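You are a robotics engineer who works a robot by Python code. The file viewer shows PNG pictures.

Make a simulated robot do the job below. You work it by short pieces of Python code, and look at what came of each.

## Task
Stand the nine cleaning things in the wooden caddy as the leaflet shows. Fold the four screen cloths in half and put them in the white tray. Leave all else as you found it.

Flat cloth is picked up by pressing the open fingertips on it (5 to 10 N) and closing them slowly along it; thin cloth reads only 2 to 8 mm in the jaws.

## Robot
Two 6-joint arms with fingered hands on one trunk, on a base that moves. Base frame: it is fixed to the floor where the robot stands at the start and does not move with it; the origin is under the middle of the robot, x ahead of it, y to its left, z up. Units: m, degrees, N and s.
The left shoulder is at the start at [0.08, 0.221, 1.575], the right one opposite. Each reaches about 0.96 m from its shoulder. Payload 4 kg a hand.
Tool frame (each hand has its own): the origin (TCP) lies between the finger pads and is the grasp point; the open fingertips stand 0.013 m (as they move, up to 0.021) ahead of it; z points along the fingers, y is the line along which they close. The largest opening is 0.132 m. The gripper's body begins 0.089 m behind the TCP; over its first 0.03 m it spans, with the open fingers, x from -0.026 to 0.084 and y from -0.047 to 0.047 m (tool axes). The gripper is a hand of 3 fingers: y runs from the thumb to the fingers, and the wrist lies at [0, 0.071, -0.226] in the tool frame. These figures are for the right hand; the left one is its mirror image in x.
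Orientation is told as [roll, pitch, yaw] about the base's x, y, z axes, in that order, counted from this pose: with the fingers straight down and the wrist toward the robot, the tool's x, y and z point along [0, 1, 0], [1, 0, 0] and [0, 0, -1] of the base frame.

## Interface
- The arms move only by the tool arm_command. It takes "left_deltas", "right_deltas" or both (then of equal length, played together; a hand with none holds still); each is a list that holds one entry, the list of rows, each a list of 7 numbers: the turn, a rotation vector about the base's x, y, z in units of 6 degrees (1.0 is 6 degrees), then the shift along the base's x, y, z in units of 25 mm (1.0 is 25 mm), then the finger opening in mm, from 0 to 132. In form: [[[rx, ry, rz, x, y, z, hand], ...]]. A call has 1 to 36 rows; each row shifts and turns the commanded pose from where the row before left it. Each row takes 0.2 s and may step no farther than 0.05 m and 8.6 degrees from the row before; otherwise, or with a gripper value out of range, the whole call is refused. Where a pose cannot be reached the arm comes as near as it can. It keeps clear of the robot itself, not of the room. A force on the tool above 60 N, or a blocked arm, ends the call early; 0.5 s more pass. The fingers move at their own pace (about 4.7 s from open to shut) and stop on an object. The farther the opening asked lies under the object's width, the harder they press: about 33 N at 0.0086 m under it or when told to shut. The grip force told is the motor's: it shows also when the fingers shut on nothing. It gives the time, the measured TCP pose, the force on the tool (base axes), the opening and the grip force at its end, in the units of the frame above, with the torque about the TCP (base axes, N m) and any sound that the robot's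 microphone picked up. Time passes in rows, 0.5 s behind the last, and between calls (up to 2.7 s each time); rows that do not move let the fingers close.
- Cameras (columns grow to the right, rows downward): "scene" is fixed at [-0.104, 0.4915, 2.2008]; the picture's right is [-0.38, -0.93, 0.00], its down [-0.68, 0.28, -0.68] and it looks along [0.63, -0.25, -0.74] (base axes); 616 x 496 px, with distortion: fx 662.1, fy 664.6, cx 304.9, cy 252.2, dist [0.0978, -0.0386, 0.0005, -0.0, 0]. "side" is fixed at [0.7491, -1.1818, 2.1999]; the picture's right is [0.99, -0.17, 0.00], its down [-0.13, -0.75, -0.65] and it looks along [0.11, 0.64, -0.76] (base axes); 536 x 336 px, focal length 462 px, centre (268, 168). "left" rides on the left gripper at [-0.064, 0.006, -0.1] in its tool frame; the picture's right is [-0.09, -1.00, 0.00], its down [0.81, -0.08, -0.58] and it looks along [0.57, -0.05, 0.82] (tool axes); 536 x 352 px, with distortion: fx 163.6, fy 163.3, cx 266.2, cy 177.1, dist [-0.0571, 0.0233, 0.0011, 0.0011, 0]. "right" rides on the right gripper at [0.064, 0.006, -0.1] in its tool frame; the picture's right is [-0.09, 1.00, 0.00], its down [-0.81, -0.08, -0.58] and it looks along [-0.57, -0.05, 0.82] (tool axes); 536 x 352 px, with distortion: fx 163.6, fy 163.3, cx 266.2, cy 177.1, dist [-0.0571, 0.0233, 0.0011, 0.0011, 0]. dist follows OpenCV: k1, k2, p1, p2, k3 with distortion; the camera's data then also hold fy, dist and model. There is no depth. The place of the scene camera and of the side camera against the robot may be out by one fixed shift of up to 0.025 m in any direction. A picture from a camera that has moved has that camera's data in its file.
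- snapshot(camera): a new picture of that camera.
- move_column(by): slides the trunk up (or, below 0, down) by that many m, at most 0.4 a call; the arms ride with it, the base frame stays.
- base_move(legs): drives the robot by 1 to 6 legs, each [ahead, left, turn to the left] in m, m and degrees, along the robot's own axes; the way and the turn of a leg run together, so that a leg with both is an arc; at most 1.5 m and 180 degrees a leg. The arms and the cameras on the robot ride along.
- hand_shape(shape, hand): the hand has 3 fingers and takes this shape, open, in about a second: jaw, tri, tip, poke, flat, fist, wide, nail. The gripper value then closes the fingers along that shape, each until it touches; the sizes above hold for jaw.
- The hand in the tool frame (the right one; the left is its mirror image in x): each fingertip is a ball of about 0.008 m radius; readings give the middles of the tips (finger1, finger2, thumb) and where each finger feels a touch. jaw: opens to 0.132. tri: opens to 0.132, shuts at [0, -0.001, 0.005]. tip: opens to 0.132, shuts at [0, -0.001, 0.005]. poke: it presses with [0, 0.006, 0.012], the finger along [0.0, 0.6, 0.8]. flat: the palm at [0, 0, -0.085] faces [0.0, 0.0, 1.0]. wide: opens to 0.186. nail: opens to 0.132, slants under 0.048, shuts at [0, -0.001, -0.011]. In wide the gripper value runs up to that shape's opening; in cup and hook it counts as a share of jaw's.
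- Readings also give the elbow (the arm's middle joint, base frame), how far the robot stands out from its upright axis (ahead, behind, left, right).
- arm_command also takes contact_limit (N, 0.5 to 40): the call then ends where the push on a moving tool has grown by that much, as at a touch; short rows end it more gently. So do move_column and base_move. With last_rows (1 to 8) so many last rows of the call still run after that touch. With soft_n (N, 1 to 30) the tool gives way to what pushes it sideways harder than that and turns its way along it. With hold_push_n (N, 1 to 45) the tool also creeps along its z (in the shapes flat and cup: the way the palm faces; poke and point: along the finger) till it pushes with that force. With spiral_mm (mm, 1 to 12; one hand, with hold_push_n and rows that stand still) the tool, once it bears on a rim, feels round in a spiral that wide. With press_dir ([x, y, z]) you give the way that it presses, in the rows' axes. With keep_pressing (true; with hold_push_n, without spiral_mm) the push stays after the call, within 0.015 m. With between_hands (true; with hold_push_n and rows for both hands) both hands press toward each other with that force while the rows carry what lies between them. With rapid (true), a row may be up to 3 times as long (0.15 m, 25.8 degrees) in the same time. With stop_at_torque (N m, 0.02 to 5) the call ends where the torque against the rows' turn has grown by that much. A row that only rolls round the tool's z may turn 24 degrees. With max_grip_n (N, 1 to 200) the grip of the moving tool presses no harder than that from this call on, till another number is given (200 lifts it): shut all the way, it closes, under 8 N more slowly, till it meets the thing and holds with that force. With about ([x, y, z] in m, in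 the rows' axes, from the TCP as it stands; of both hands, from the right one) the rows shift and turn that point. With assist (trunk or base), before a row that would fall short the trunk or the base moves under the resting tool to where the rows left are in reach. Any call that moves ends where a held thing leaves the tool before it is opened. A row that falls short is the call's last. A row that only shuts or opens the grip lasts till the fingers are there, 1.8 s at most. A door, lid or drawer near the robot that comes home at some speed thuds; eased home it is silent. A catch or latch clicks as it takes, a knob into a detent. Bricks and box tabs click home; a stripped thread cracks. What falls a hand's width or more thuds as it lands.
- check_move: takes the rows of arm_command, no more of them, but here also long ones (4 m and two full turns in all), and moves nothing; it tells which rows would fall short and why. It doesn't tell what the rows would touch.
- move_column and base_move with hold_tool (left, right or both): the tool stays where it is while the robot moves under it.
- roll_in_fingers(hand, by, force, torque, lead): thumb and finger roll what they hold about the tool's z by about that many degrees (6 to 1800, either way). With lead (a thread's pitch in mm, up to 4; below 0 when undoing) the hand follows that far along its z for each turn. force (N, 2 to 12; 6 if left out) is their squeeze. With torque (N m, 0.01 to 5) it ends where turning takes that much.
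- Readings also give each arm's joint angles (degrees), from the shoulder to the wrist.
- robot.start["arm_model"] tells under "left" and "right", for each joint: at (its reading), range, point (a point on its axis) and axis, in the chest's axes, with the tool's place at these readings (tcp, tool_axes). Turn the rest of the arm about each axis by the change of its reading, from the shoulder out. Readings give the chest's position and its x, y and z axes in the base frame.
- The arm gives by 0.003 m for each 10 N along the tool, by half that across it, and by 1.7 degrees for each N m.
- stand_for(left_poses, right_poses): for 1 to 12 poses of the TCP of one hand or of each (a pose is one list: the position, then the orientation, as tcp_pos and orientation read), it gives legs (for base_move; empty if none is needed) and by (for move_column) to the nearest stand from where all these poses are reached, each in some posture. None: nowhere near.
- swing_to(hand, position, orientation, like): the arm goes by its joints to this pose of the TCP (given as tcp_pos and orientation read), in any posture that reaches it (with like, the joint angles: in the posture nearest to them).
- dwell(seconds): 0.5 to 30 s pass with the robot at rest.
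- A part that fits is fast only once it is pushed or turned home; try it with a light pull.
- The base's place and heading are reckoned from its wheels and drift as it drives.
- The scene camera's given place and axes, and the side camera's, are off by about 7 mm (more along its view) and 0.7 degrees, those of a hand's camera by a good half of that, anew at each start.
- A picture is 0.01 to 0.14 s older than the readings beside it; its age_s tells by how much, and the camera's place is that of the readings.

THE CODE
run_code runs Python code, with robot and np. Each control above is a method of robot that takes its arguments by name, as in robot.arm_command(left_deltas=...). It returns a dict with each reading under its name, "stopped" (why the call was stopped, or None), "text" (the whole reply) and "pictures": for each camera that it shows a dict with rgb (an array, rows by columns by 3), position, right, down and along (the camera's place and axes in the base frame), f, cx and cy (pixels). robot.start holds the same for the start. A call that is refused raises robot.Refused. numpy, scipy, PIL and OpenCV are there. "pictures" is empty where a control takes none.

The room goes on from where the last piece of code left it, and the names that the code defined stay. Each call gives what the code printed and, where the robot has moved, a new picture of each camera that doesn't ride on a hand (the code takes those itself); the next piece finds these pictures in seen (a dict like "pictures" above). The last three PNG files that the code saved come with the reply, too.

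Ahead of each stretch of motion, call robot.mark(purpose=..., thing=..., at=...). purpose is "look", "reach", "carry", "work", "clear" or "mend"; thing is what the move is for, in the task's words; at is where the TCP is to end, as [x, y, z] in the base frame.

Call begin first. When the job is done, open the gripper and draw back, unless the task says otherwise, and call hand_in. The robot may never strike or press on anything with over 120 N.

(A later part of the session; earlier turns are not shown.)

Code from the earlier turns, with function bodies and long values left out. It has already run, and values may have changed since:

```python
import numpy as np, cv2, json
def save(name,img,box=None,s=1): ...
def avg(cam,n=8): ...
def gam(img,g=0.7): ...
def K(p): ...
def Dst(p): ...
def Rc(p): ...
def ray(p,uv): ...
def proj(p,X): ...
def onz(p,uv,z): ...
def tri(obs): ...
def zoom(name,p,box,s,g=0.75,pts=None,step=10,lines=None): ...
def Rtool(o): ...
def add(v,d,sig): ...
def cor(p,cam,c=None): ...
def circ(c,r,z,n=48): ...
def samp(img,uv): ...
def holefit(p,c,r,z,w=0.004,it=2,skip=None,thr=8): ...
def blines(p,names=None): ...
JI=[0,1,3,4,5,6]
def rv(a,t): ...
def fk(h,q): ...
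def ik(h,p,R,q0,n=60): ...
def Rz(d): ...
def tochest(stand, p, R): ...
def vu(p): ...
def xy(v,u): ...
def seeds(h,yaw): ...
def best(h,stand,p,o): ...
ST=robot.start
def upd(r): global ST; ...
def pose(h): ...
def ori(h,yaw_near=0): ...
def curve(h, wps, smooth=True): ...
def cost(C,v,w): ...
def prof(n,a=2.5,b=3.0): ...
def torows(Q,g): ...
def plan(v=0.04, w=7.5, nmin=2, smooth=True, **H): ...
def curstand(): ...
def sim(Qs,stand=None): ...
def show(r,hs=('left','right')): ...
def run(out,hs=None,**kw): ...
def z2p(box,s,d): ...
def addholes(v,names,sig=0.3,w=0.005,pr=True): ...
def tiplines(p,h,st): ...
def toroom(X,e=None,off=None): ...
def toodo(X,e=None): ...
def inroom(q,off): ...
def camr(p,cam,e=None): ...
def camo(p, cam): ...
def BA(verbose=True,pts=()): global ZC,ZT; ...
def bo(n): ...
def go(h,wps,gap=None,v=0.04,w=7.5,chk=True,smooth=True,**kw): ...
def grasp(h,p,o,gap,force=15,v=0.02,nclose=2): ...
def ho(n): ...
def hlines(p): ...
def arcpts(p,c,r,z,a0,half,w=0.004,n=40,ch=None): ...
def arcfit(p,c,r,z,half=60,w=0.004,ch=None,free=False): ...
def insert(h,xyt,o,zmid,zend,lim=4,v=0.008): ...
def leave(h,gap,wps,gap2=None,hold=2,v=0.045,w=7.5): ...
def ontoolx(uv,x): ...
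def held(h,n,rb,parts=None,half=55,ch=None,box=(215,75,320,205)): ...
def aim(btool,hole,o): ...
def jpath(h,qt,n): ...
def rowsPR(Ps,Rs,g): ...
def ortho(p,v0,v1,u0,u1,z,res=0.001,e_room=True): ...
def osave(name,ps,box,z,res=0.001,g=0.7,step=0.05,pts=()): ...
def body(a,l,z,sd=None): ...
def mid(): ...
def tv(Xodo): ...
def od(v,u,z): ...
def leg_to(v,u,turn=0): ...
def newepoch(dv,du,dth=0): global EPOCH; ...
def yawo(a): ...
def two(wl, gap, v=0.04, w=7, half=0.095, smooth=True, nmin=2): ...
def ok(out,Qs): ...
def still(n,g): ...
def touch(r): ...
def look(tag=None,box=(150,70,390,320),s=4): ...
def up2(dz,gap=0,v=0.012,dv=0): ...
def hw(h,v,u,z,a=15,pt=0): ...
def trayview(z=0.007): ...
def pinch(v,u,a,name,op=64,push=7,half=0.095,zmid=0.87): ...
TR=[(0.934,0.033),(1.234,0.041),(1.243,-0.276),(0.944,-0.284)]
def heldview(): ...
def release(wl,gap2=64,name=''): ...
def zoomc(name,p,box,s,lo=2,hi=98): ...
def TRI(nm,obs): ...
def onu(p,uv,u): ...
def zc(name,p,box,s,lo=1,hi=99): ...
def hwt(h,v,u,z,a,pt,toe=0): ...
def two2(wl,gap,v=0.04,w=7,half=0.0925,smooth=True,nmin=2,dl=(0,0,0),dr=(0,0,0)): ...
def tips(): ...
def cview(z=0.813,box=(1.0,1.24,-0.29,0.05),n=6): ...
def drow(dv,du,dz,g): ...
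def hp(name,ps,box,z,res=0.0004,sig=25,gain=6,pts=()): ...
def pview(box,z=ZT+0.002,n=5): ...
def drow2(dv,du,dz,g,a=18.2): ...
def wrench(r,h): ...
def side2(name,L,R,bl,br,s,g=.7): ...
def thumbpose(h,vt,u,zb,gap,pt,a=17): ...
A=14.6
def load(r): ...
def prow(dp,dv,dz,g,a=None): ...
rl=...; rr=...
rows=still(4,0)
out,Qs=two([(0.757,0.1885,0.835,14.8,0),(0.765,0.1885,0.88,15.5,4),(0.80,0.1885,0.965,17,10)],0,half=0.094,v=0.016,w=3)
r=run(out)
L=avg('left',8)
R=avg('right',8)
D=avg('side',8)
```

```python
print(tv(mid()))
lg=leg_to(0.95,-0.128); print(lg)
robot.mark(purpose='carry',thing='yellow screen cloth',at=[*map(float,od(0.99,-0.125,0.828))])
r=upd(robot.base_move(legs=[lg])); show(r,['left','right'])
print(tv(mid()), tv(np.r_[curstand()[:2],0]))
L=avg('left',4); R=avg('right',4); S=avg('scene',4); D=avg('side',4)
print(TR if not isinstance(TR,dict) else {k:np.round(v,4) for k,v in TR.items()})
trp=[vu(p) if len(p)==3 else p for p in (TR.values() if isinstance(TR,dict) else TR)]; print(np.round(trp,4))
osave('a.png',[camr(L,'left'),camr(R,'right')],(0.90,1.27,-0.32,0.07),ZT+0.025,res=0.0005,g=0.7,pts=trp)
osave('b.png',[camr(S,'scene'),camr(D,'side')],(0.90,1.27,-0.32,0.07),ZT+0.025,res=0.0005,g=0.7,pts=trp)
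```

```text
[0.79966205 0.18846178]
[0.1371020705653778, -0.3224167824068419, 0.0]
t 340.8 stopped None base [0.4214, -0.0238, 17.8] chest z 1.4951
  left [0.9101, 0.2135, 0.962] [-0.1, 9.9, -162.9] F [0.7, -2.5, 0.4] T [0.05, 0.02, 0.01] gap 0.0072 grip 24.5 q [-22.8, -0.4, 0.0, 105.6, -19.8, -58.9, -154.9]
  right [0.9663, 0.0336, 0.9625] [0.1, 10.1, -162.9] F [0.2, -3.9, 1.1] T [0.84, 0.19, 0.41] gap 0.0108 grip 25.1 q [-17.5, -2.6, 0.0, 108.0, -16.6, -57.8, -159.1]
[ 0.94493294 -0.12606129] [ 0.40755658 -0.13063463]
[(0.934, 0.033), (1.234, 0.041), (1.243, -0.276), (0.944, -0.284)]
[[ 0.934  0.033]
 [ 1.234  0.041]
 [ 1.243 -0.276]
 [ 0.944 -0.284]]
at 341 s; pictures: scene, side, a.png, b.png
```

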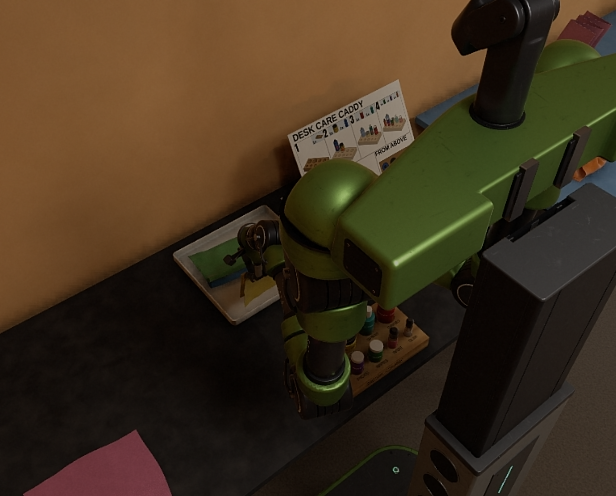

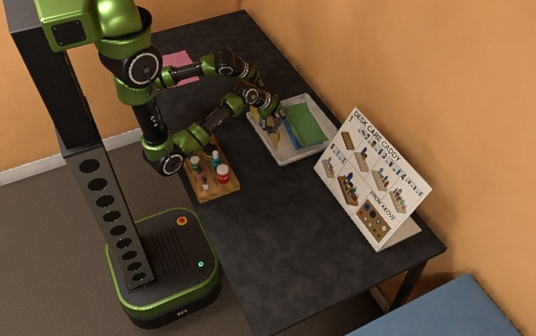

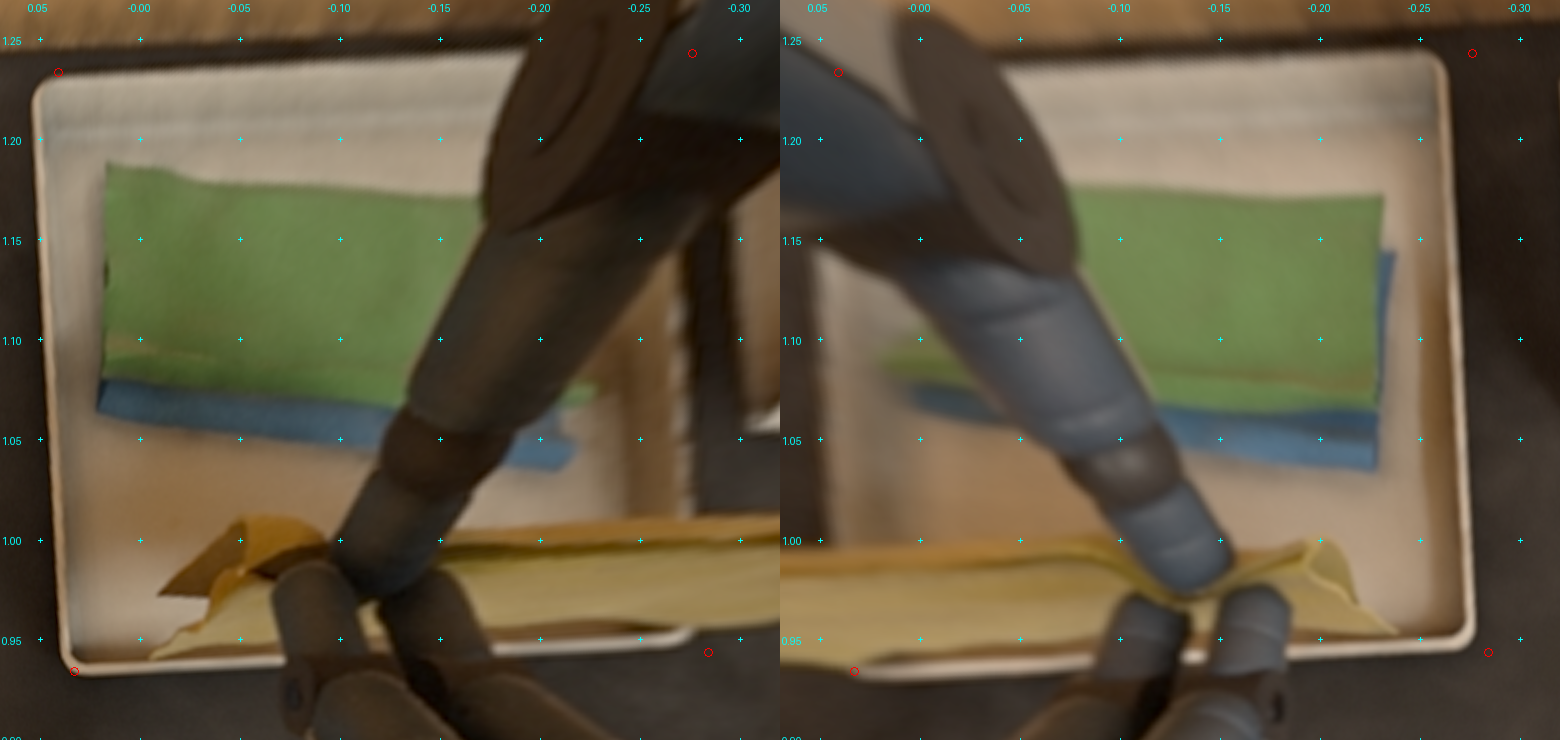

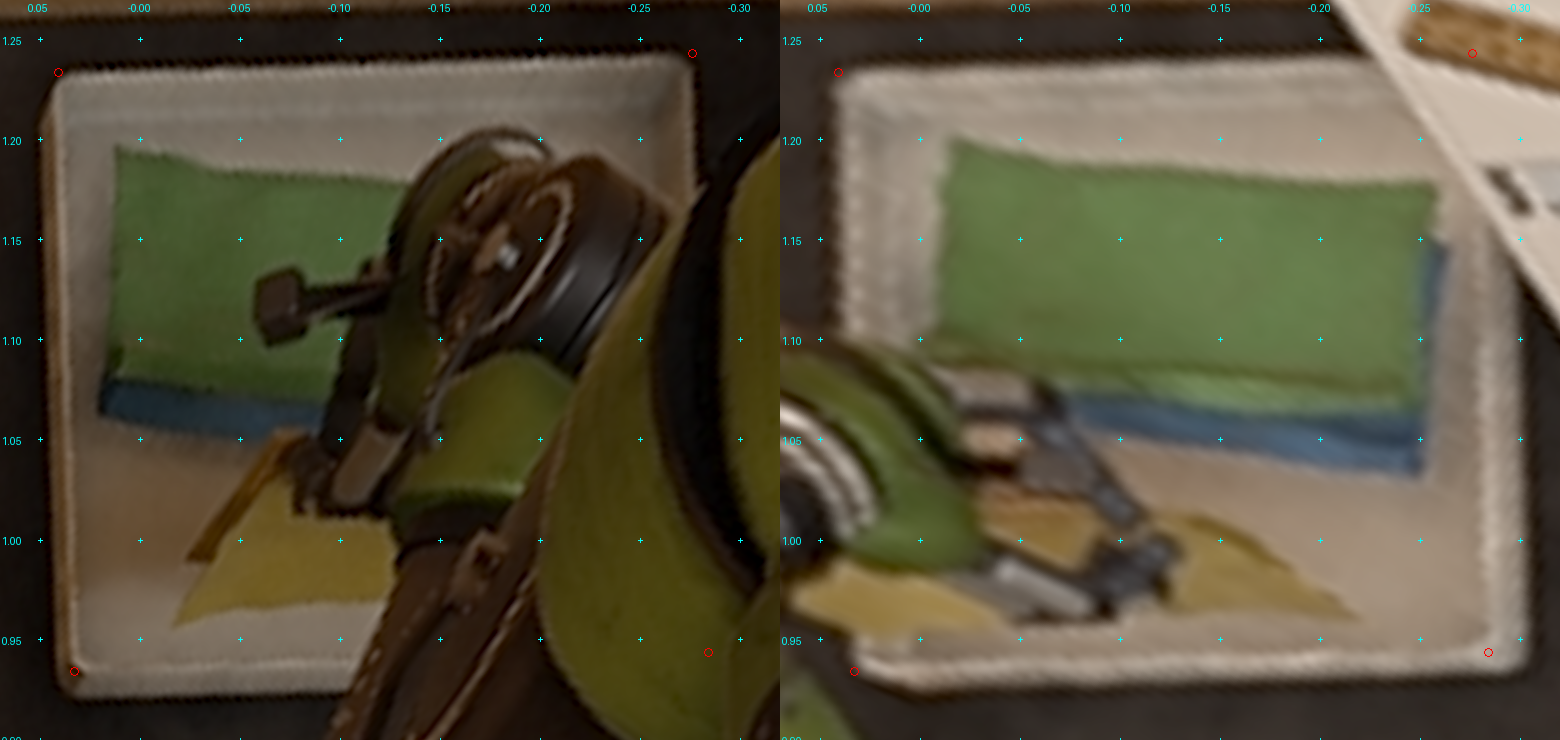

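```python
newepoch(0.0,-0.0095)
Lr=camr(L,'left'); Rr=camr(R,'right'); Sr=camr(S,'scene'); Dr=camr(D,'side')
def px(c,v,u,z): return proj(c,np.array([*xy(v,u),z]))[0]
z=ZT+0.025; sh=-0.0095
TRI('near-left',[(Lr,px(Lr,0.940,-0.005+sh,z)),(Sr,px(Sr,0.957,-0.016,z))])
TRI('far-left',[(Lr,px(Lr,0.9725,-0.009+sh,z)),(Sr,px(Sr,0.989,-0.023,z))])
TRI('near-right',[(Rr,px(Rr,0.953,-0.240+sh,z)),(Dr,px(Dr,0.961,-0.222,z))])
for h in('left','right'): print(h,tv(pose(h)[0]),pose(h)[0][2])
def armpts(Qs):
    st=curstand()
    for h,Q in Qs.items():
        q=np.array(ST[h+'_joint angles'])[JI]; worst=[]
        for x in Q:
            pc,Rm=tochest(st,x[:3],Rtool(x[3:])); q,e,m,Pj=ik(h,pc,Rm,q)
            W=[Rz(st[2])@np.array(p)+np.array([st[0],st[1],st[3]]) for p in Pj]
            pts=np.vstack([np.linspace(W[i],W[i+1],12) for i in range(2,len(W)-1)]+[np.linspace(W[-1],x[:3],12)])
            vv=np.array([tv(p) for p in pts]); m_=(vv[:,0]<0.80)&(vv[:,0]>0.55)
            worst.append(pts[m_,2].min() if m_.any() else 9)
        print(h,'lowest arm axis over the caddy strip %.3f'%min(worst))
for pt in(12,18,25):
    out,Qs=two([(1.05,-0.124,0.957,16,14),(1.115,-0.124,0.935,16,18),(1.10,-0.124,0.908,16,20),(1.055,-0.124,0.878,16,20),(1.015,-0.124,0.85,16,pt),(0.995,-0.124,0.826,16,pt)],0,half=0.093,v=0.02)
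    print(pt); sim(Qs); armpts(Qs)
for pt in(-5,-10,-15):
    out,Qs=two([(0.99,-0.124,0.83,16,10),(0.93,-0.124,0.838,16,pt)],0,half=0.093,v=0.02); print(pt); sim(Qs)
```

```text
near-left [ 0.938 -0.009] z 0.852 [0.0026, 0.0026]
far-left [ 0.966 -0.012] z 0.858 [0.0017, 0.0017]
near-right [ 0.947 -0.255] z 0.866 [0.0019, 0.0019]
left [ 0.94177187 -0.04137732] 0.962
right [ 0.94809401 -0.22974526] 0.9625
12
left rows 20 min margin 13 at 6 max err 0.0001 elbow z 1.12 q end [ -19.    7.   72.  -26.  -32. -146.]
right rows 20 min margin 13 at 0 max err 0.0000 elbow z 1.12 q end [ -17.    6.   74.  -27.  -33. -145.]
left lowest arm axis over the caddy strip 1.047
right lowest arm axis over the caddy strip 1.046
18
left rows 20 min margin 13 at 6 max err 0.0001 elbow z 1.12 q end [ -20.    5.   73.  -37.  -26. -136.]
right rows 20 min margin 13 at 0 max err 0.0001 elbow z 1.12 q end [ -18.    3.   75.  -38.  -27. -134.]
left lowest arm axis over the caddy strip 1.032
right lowest arm axis over the caddy strip 1.031
25
left rows 20 min margin 13 at 6 max err 0.0001 elbow z 1.12 q end [ -21.    2.   73.  -57.  -21. -116.]
right rows 20 min margin 13 at 0 max err 0.0001 elbow z 1.12 q end [ -19.    1.   75.  -58.  -22. -115.]
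left lowest arm axis over the caddy strip 1.011
right lowest arm axis over the caddy strip 1.011
-5
left rows 13 min margin 14 at 13 max err 0.0001 elbow z 1.12 q end [ -19.    6.   80.  -12.  -54. -158.]
right rows 13 min margin 13 at 0 max err 0.0001 elbow z 1.12 q end [ -17.    5.   82.  -13.  -54. -157.]
-10
left rows 13 min margin 12 at 13 max err 0.0001 elbow z 1.12 q end [ -18.    9.   77.  -10.  -58. -160.]
right rows 13 min margin 13 at 0 max err 0.0001 elbow z 1.12 q end [ -16.    8.   79.  -10.  -58. -159.]
-15
left rows 13 min margin 10 at 13 max err 0.0001 elbow z 1.12 q end [ -17.   12.   73.   -7.  -62. -162.]
right rows 13 min margin 11 at 13 max err 0.0001 elbow z 1.12 q end [ -16.   11.   75.   -8.  -62. -161.]
at 341 s; pictures: none, as the robot has not moved
```

```python
U=-0.127
out,Qs=two([(1.06,U,0.956,16,14),(1.132,U,0.938,16,18),(1.124,U,0.914,16,20),(1.085,U,0.895,16,21),(1.045,U,0.872,16,21)],0,half=0.0935,v=0.02,w=4)
sim(Qs); ok(out,Qs)
robot.mark(purpose='carry',thing='yellow screen cloth',at=[*map(float,od(0.995,U,0.827))])
r=run(out)
L,R,S,D=heldview()
zoom('b.png',D,(240,80,350,175),9,step=0)
```

```text
left rows 18 min margin 13 at 6 max err 0.0001 elbow z 1.12 q end [ -19.   10.   74.  -33.  -28. -141.]
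right rows 18 min margin 13 at 3 max err 0.0000 elbow z 1.12 q end [ -16.    8.   76.  -33.  -28. -142.]
t 344.8 stopped None base [0.4214, -0.0238, 17.8] chest z 1.4951
  left [1.0067, 0.248, 0.8719] [-0.3, 20.9, -163.5] F [0.6, -3.0, 0.1] T [0.12, 0.0, 0.09] gap 0.0055 grip 25.0 q [-18.9, 9.1, 0.0, 75.1, -34.1, -28.7, -140.7]
  right [1.0593, 0.0688, 0.872] [-0.2, 20.9, -163.9] F [0.9, -4.0, 1.0] T [0.74, 0.3, 0.59] gap 0.0101 grip 25.0 q [-16.0, 7.2, 0.0, 77.6, -32.8, -28.9, -141.7]
at 345 s; pictures: scene, side, a.png, c.png, b.png
```

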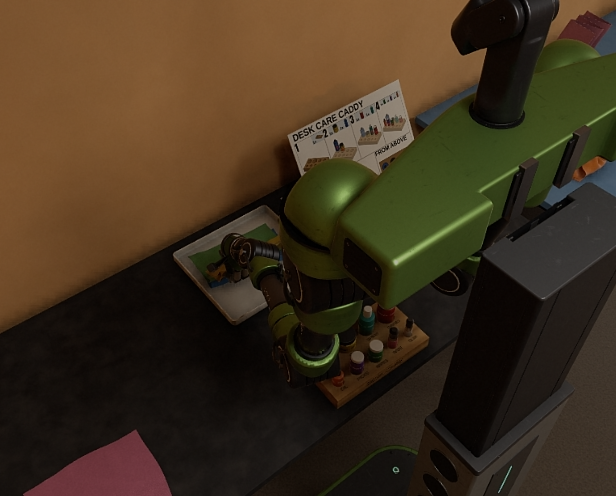

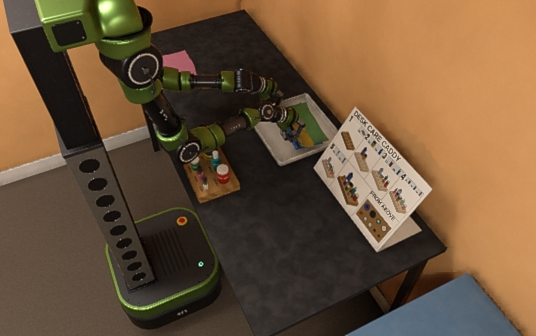

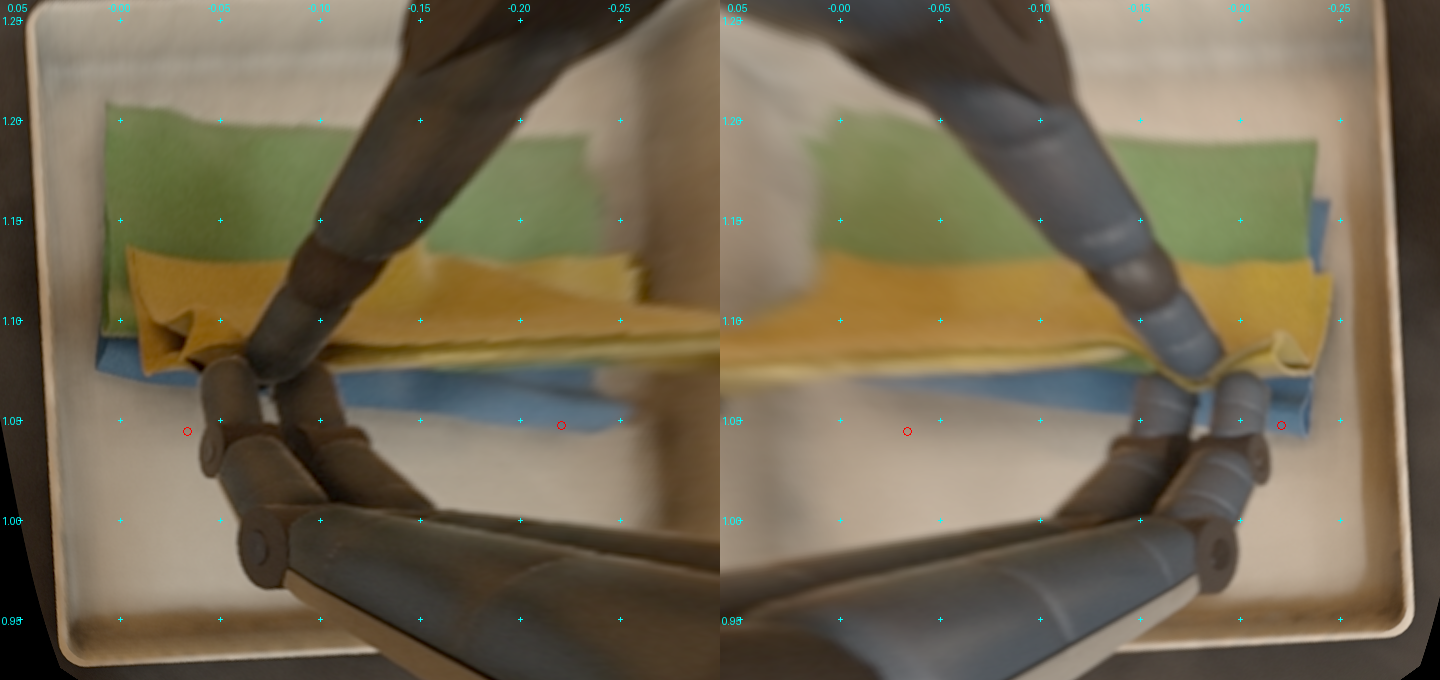

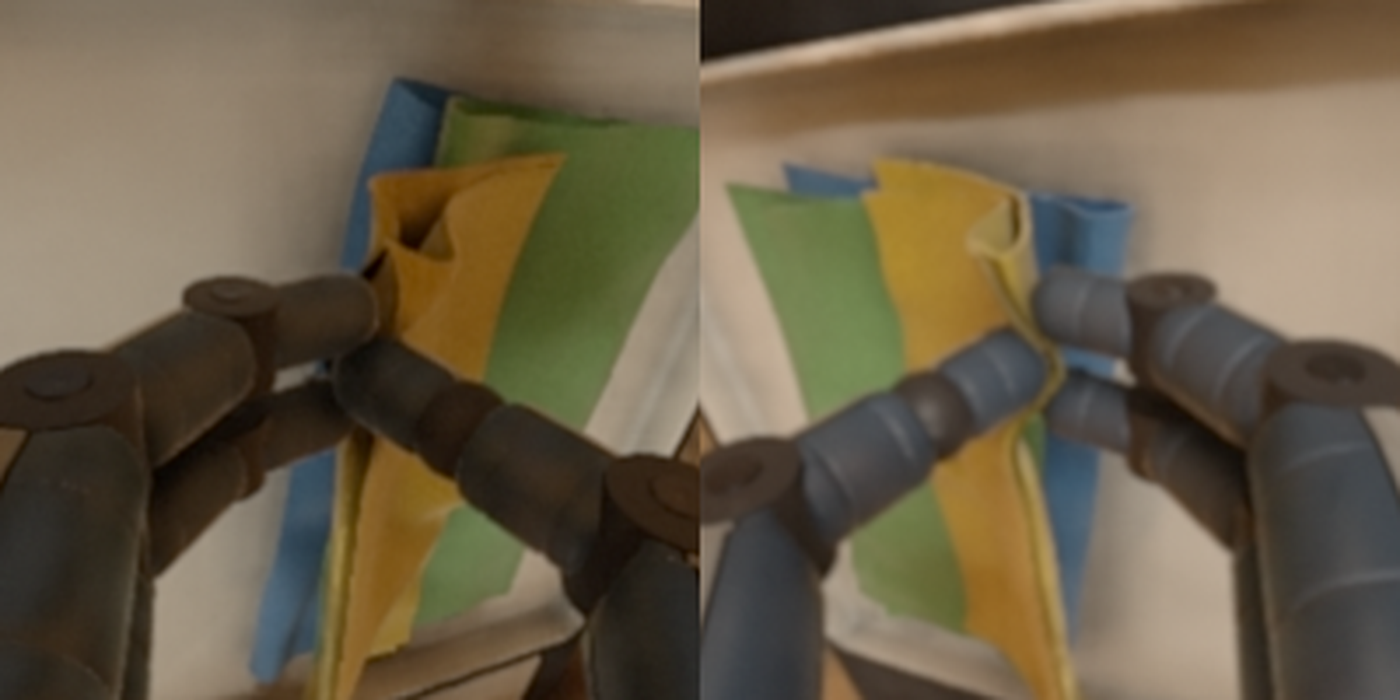

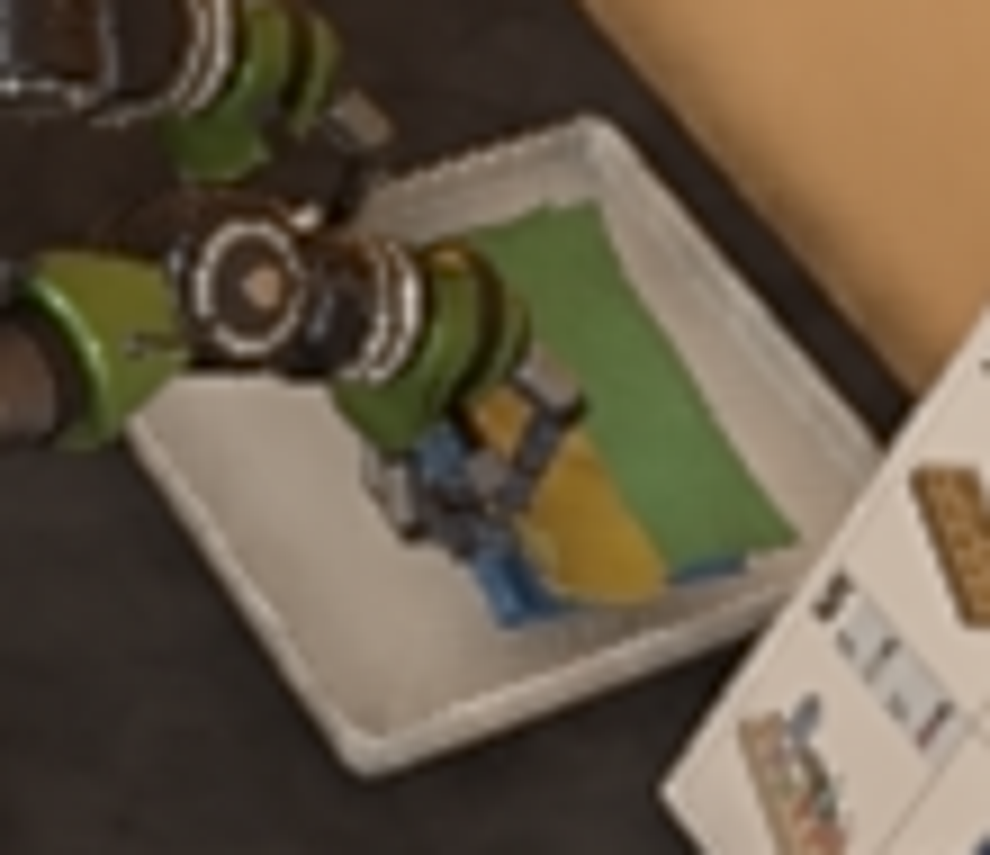

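```python
out,Qs=two([(1.012,U,0.848,16,18),(0.993,U,0.8265,16,13)],0,half=0.093,v=0.015,w=4)
sim(Qs); ok(out,Qs)
for h in('left','right'): out[h+'_deltas'][0]+=still(1,0)
r=run(out)
robot.mark(purpose='clear',thing='yellow screen cloth',at=[*map(float,od(0.94,U,0.88))])
out,Qs=two([(0.990,U,0.8265,16,2)],24,half=0.093,v=0.015,w=3.5); ok(out,Qs)
r=run(out)
L,R=cview(z=0.812,box=(0.92,1.16,-0.29,0.05))
```

```text
left rows 8 min margin 28 at 8 max err 0.0001 elbow z 1.13 q end [ -20.    7.   73.  -28.  -32. -144.]
right rows 8 min margin 28 at 8 max err 0.0001 elbow z 1.12 q end [ -17.    5.   75.  -28.  -32. -144.]
t 346.8 stopped None base [0.4214, -0.0238, 17.8] chest z 1.4951
  left [0.9555, 0.2337, 0.8265] [0.4, 13.4, -163.7] F [0.7, -2.6, 0.1] T [0.14, 0.01, 0.07] gap 0.0055 grip 24.6 q [-19.5, 5.7, 0.0, 74.5, -28.2, -31.2, -144.1]
  right [1.0082, 0.055, 0.8257] [0.2, 13.0, -163.3] F [0.1, -4.6, 1.7] T [0.85, 0.16, 0.49] gap 0.0101 grip 25.5 q [-17.3, 4.4, 0.0, 76.2, -28.5, -32.2, -144.3]
t 348.3 stopped None base [0.4214, -0.0238, 17.8] chest z 1.4951
  left [0.9526, 0.2336, 0.8261] [0.0, 1.9, -163.7] F [0.0, -0.5, 0.2] T [0.07, -0.02, 0.0] gap 0.024 grip 0.0 q [-18.1, 11.2, 0.0, 71.0, -16.4, -42.5, -155.3]
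  right [1.0059, 0.055, 0.8266] [0.0, 2.2, -163.4] F [0.0, -6.3, 1.4] T [0.93, 0.05, 0.28] gap 0.0254 grip 0.1 q [-15.7, 9.4, 0.0, 73.4, -16.7, -42.8, -155.0]
[[ 0.968 -0.022  0.812]
 [ 0.969 -0.046  0.813]
 [ 1.01  -0.033  0.815]
 [ 0.972 -0.232  0.813]
 [ 0.972 -0.208  0.813]
 [ 1.013 -0.219  0.815]]
at 348 s; pictures: scene, side, a.png, b.png, c.png
```

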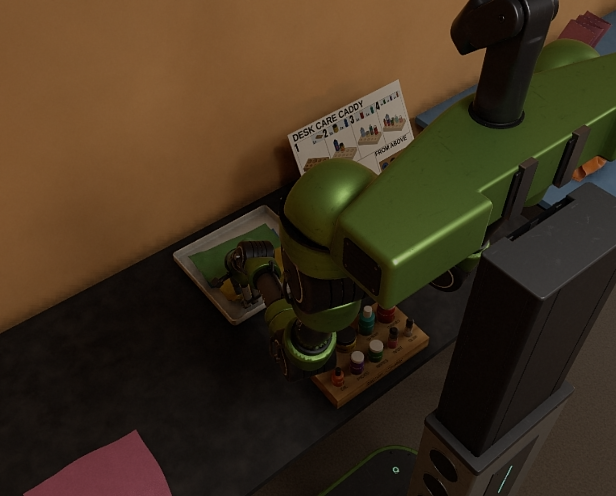

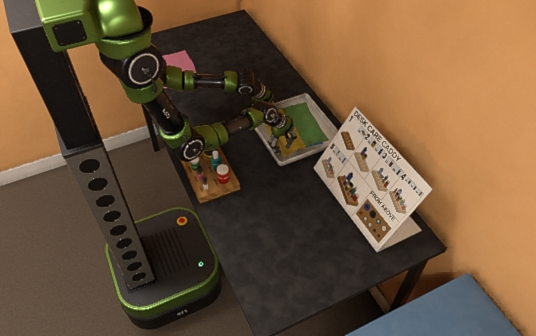

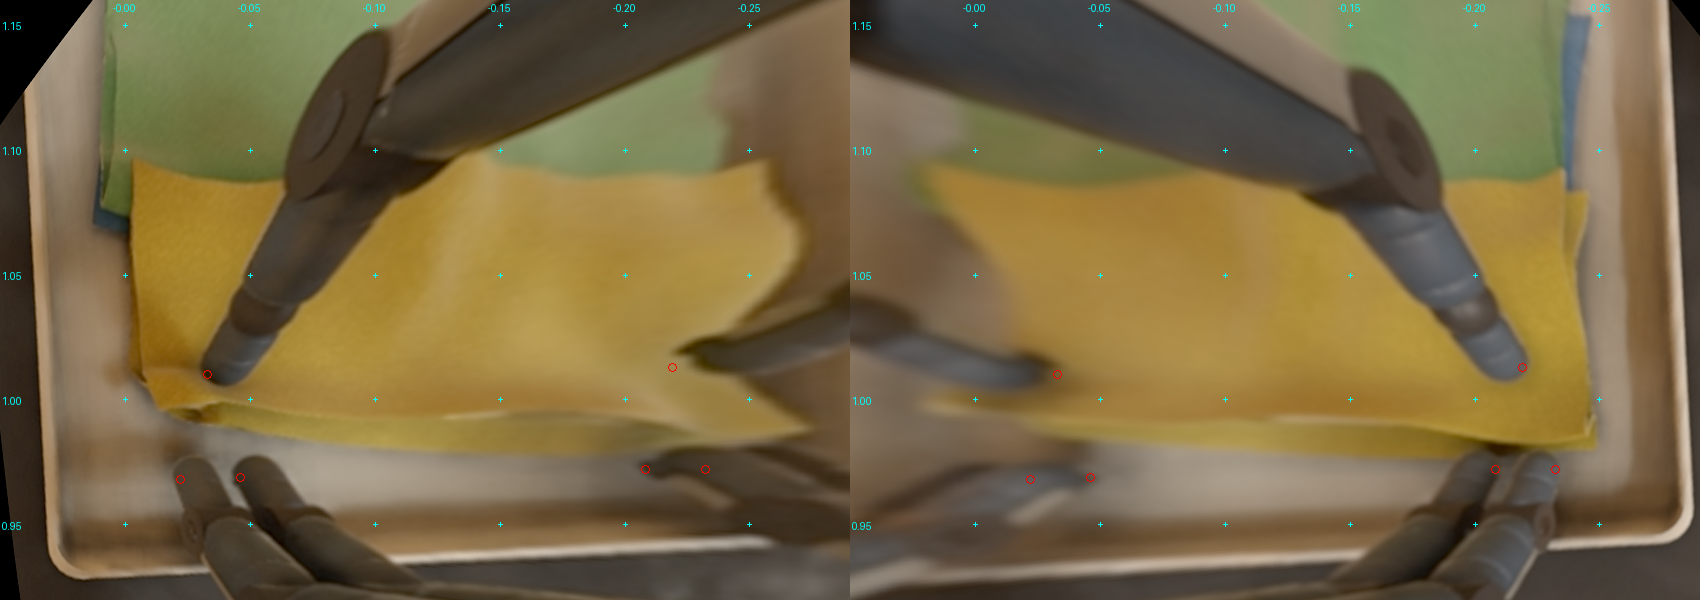

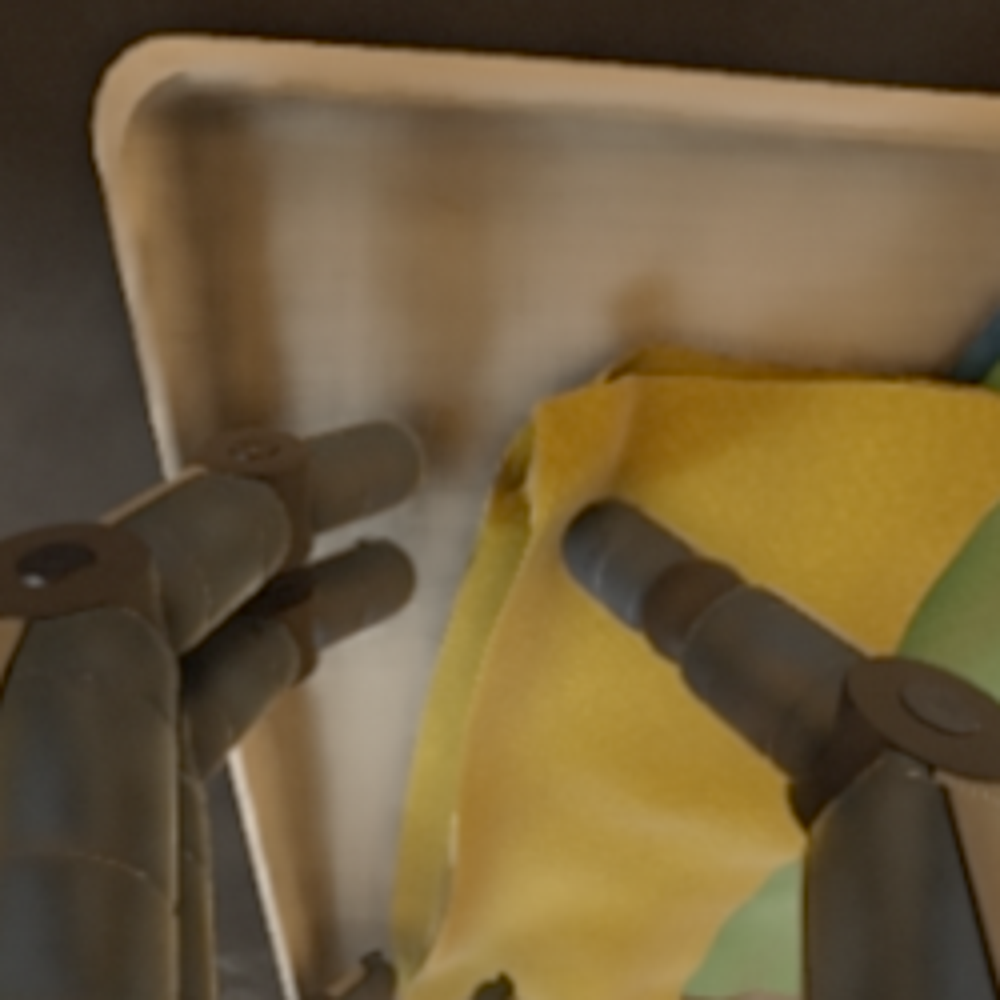

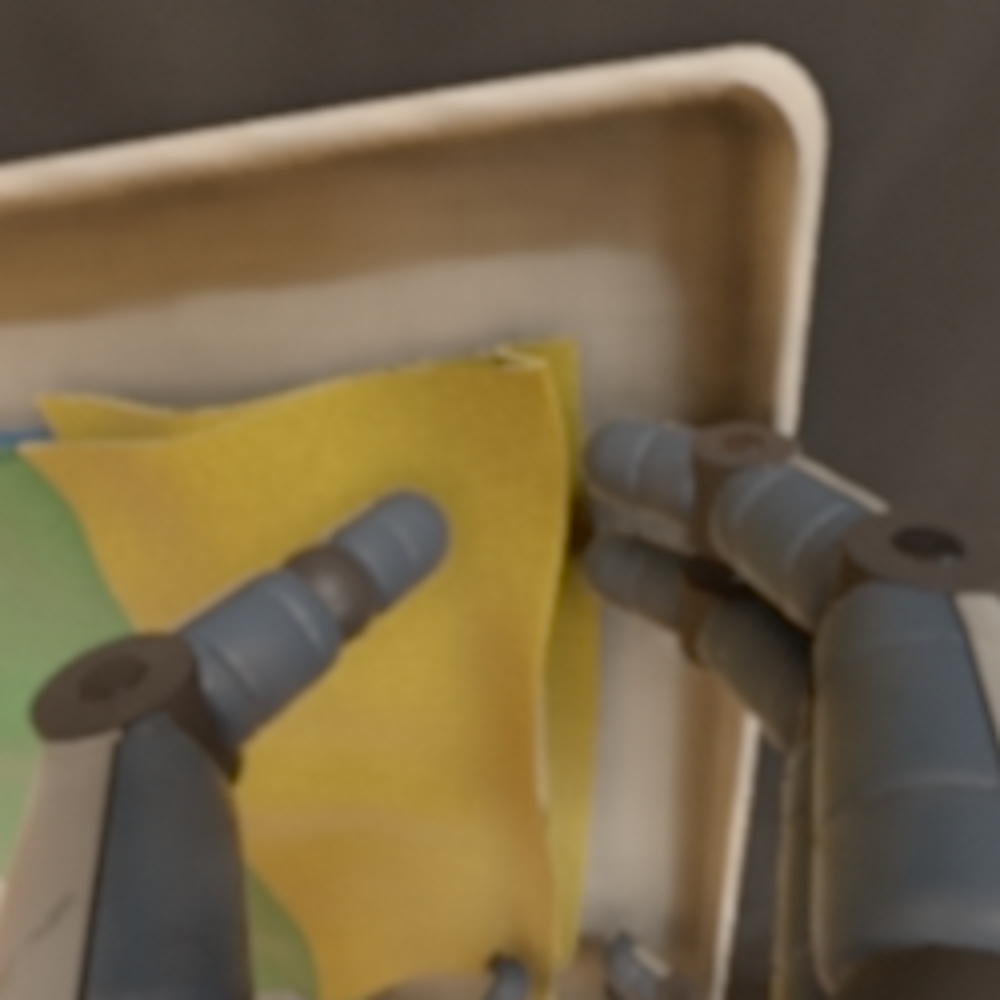

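```python
wl=[hwt('left',0.992,-0.037,0.837,16,1,0),hwt('left',1.003,-0.058,0.842,16,0,0),hwt('left',1.010,-0.068,0.833,16,-0.5,0)]
wr=[hwt('right',0.994,-0.217,0.837,16,1,0),hwt('right',1.002,-0.200,0.842,16,0,0),hwt('right',1.007,-0.192,0.833,16,-0.5,0)]
out,Qs=plan(v=0.011,w=3,left=(wl,24),right=(wr,24),nmin=6); sim(Qs); print(robot.check_move(**out)['text'][:300]); ok(out,Qs)
for h in('left','right'): out[h+'_deltas'][0]+=still(2,24)
robot.mark(purpose='mend',thing='yellow screen cloth',at=[*map(float,od(1.008,-0.13,0.82))])
r0=run(out)
BASE={h:(np.array(r0[h+'_mean force']),np.array(r0[h+'_torque'])) for h in('left','right')}
L,R=cview(z=0.810,box=(0.92,1.16,-0.29,0.05),n=10)
hp('a.png',[camr(L,'left'),camr(R,'right')],(0.94,1.11,-0.27,0.04),0.810,res=0.0003,gain=4,sig=12,pts=tips()[:,:2])
```

```text
left rows 8 min margin 16 at 2 max err 0.0001 elbow z 1.14 q end [ -21.   19.   61.  -18.  -44. -152.]
right rows 8 min margin 16 at 2 max err 0.0001 elbow z 1.13 q end [ -18.   16.   66.  -17.  -45. -153.]
every row is in reach
left fingertips at the last pose, as now bent (base frame): [[0.96, 0.211, 0.829], [0.967, 0.188, 0.828], [1.004, 0.212, 0.829]]
right fingertips at the last pose, as now bent (base frame): [[0.997, 0.068, 0.829], [0.99, 0.091, 0.829], [1.033, 0.091, 0.829]]
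t 350.4 stopped None base [0.4214, -0.0238, 17.8] chest z 1.4951
  left [0.9835, 0.2051, 0.8334] [-0.3, -0.4, -163.2] F [-0.7, 0.4, 0.5] T [-0.07, -0.1, -0.02] gap 0.024 grip 0.2 q [-21.3, 18.1, 0.0, 63.2, -18.7, -44.9, -150.8]
  right [1.0131, 0.0856, 0.8333] [-0.1, -0.4, -163.8] F [-0.3, -6.5, 1.6] T [0.97, -0.01, 0.25] gap 0.0254 grip 0.0 q [-18.0, 14.7, 0.0, 68.0, -17.2, -45.8, -152.5]
[[ 0.99  -0.057  0.82 ]
 [ 0.991 -0.082  0.821]
 [ 1.032 -0.068  0.821]
 [ 0.987 -0.205  0.821]
 [ 0.987 -0.18   0.82 ]
 [ 1.028 -0.191  0.821]]
at 350 s; pictures: scene, side, b.png, c.png, a.png
```

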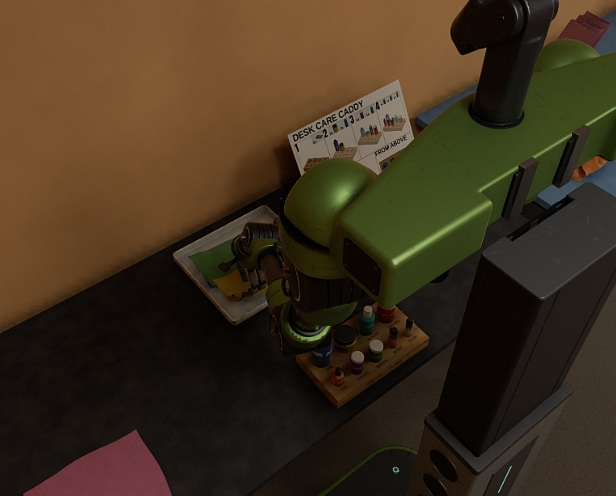

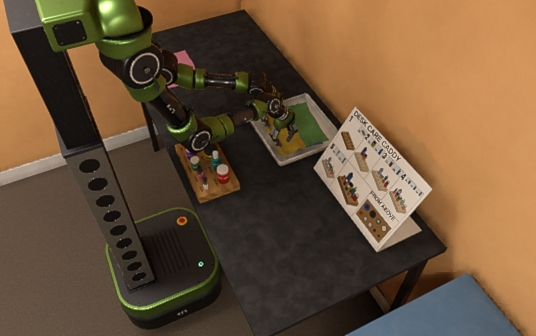

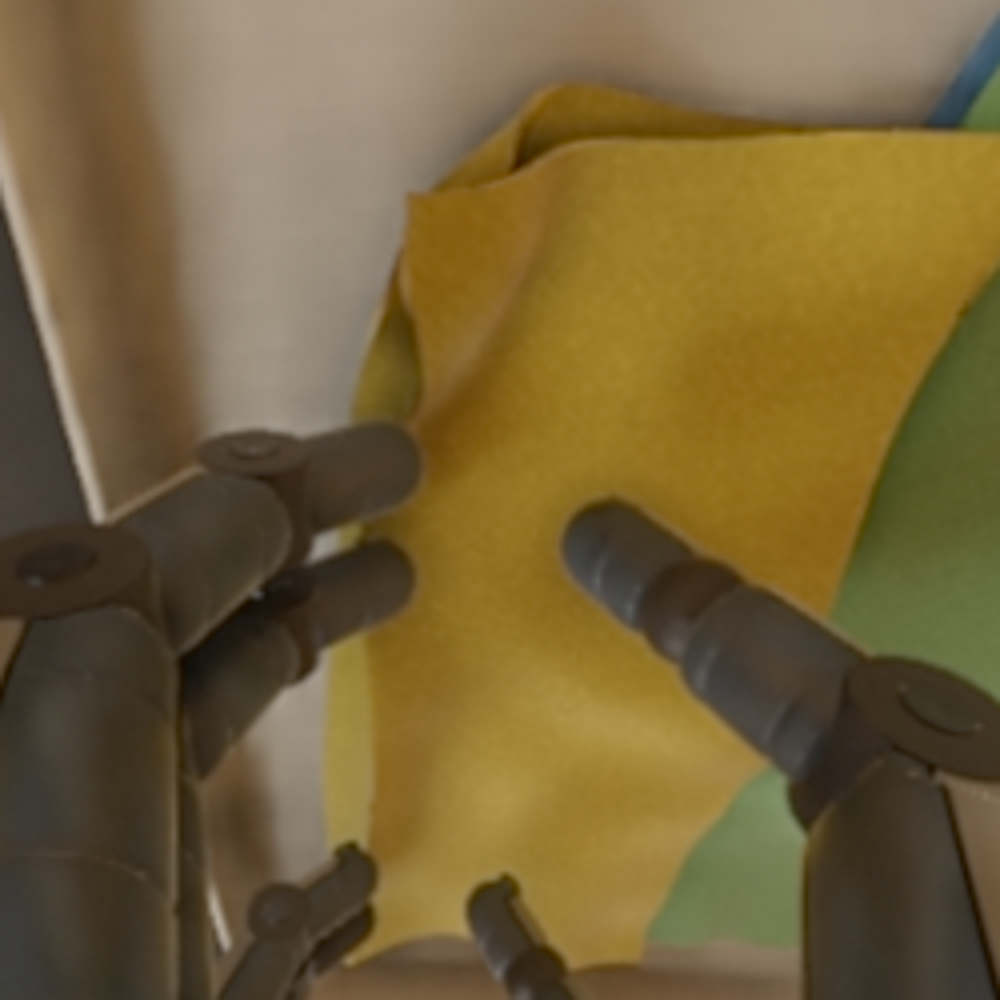

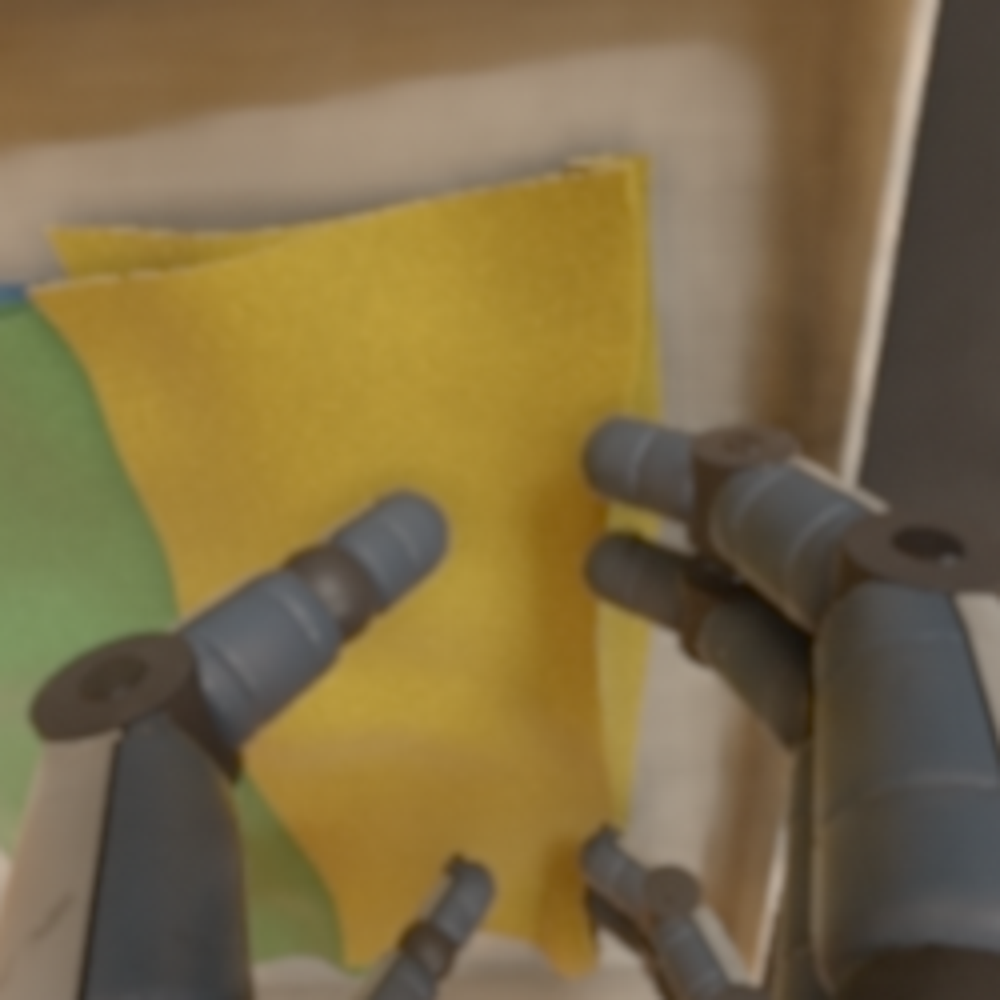

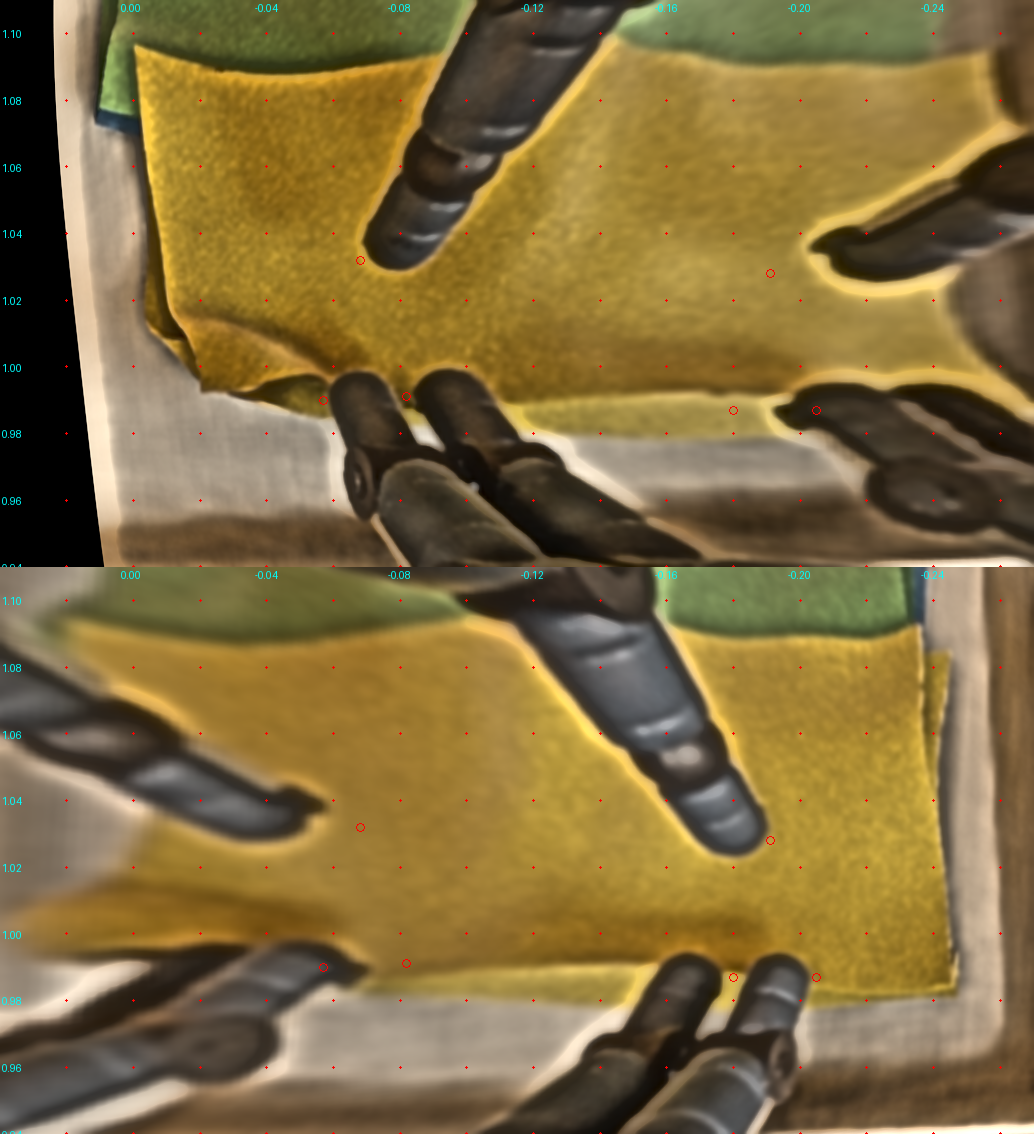

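```python
A=16
wl=[hwt('left',1.004,-0.068,0.8265,16,-0.7,0),hwt('left',1.007,-0.068,0.8225,16,-0.7,0),hwt('left',1.016,-0.068,0.8205,16,-0.7,0)]
wr=[hwt('right',1.001,-0.190,0.8265,16,-0.7,0),hwt('right',1.004,-0.190,0.8225,16,-0.7,0),hwt('right',1.013,-0.190,0.8205,16,-0.7,0)]
out,Qs=plan(v=0.005,w=3,left=(wl,24),right=(wr,24),nmin=6); ok(out,Qs)
r=run(out); load(r)
r=run({'left_deltas':[still(4,24)],'right_deltas':[still(4,24)]},hold_push_n=5); load(r)
L,R=cview(z=0.808,box=(0.92,1.16,-0.29,0.05),n=6)
```

```text
t 352.6 stopped None base [0.4214, -0.0238, 17.8] chest z 1.4951
  left [0.9883, 0.2076, 0.8204] [0.3, -1.0, -163.8] F [-0.8, -0.4, 1.1] T [0.04, -0.14, -0.02] gap 0.0233 grip 0.1 q [-20.5, 20.0, 0.0, 58.2, -17.6, -41.9, -151.6]
  right [1.0179, 0.0883, 0.8204] [0.3, -0.7, -163.8] F [-0.5, -6.5, 1.6] T [0.96, -0.05, 0.23] gap 0.0257 grip 0.0 q [-18.0, 16.7, 0.0, 63.0, -18.3, -43.5, -151.3]
left N thumb 2.5 fingers -1.4  Fv -0.6  tips y [ 0.0197  0.0197 -0.02  ] z [0.0053 0.0049 0.0043]
right N thumb 1.0 fingers -0.9  Fv -0.3  tips y [ 0.0201  0.02   -0.0211] z [0.0046 0.0052 0.0042]
t 354.1 stopped None base [0.4214, -0.0238, 17.8] chest z 1.4952
  left [0.9881, 0.2075, 0.8199] [0.3, -0.9, -163.8] F [-0.5, 0.0, 4.2] T [0.04, -0.07, -0.01] gap 0.0245 grip 0.0 q [-20.6, 20.1, 0.0, 57.8, -17.7, -41.6, -151.4]
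  right [1.0184, 0.0887, 0.8199] [0.3, -0.7, -163.8] F [-1.4, -6.6, 6.2] T [0.94, -0.04, 0.23] gap 0.0228 grip 0.1 q [-18.0, 16.9, 0.0, 62.4, -18.4, -43.2, -151.2]
left N thumb 2.1 fingers 2.0  Fv -0.2  tips y [ 0.0197  0.0197 -0.0214] z [0.0053 0.0049 0.0036]
right N thumb 3.2 fingers 1.5  Fv -1.2  tips y [ 0.02    0.02   -0.0205] z [0.0056 0.0052 0.0053]
[[ 0.995 -0.056  0.807]
 [ 0.996 -0.081  0.807]
 [ 1.037 -0.069  0.808]
 [ 0.993 -0.202  0.807]
 [ 0.993 -0.179  0.807]
 [ 1.033 -0.191  0.806]]
at 354 s; pictures: scene, side, a.png, b.png, c.png
```

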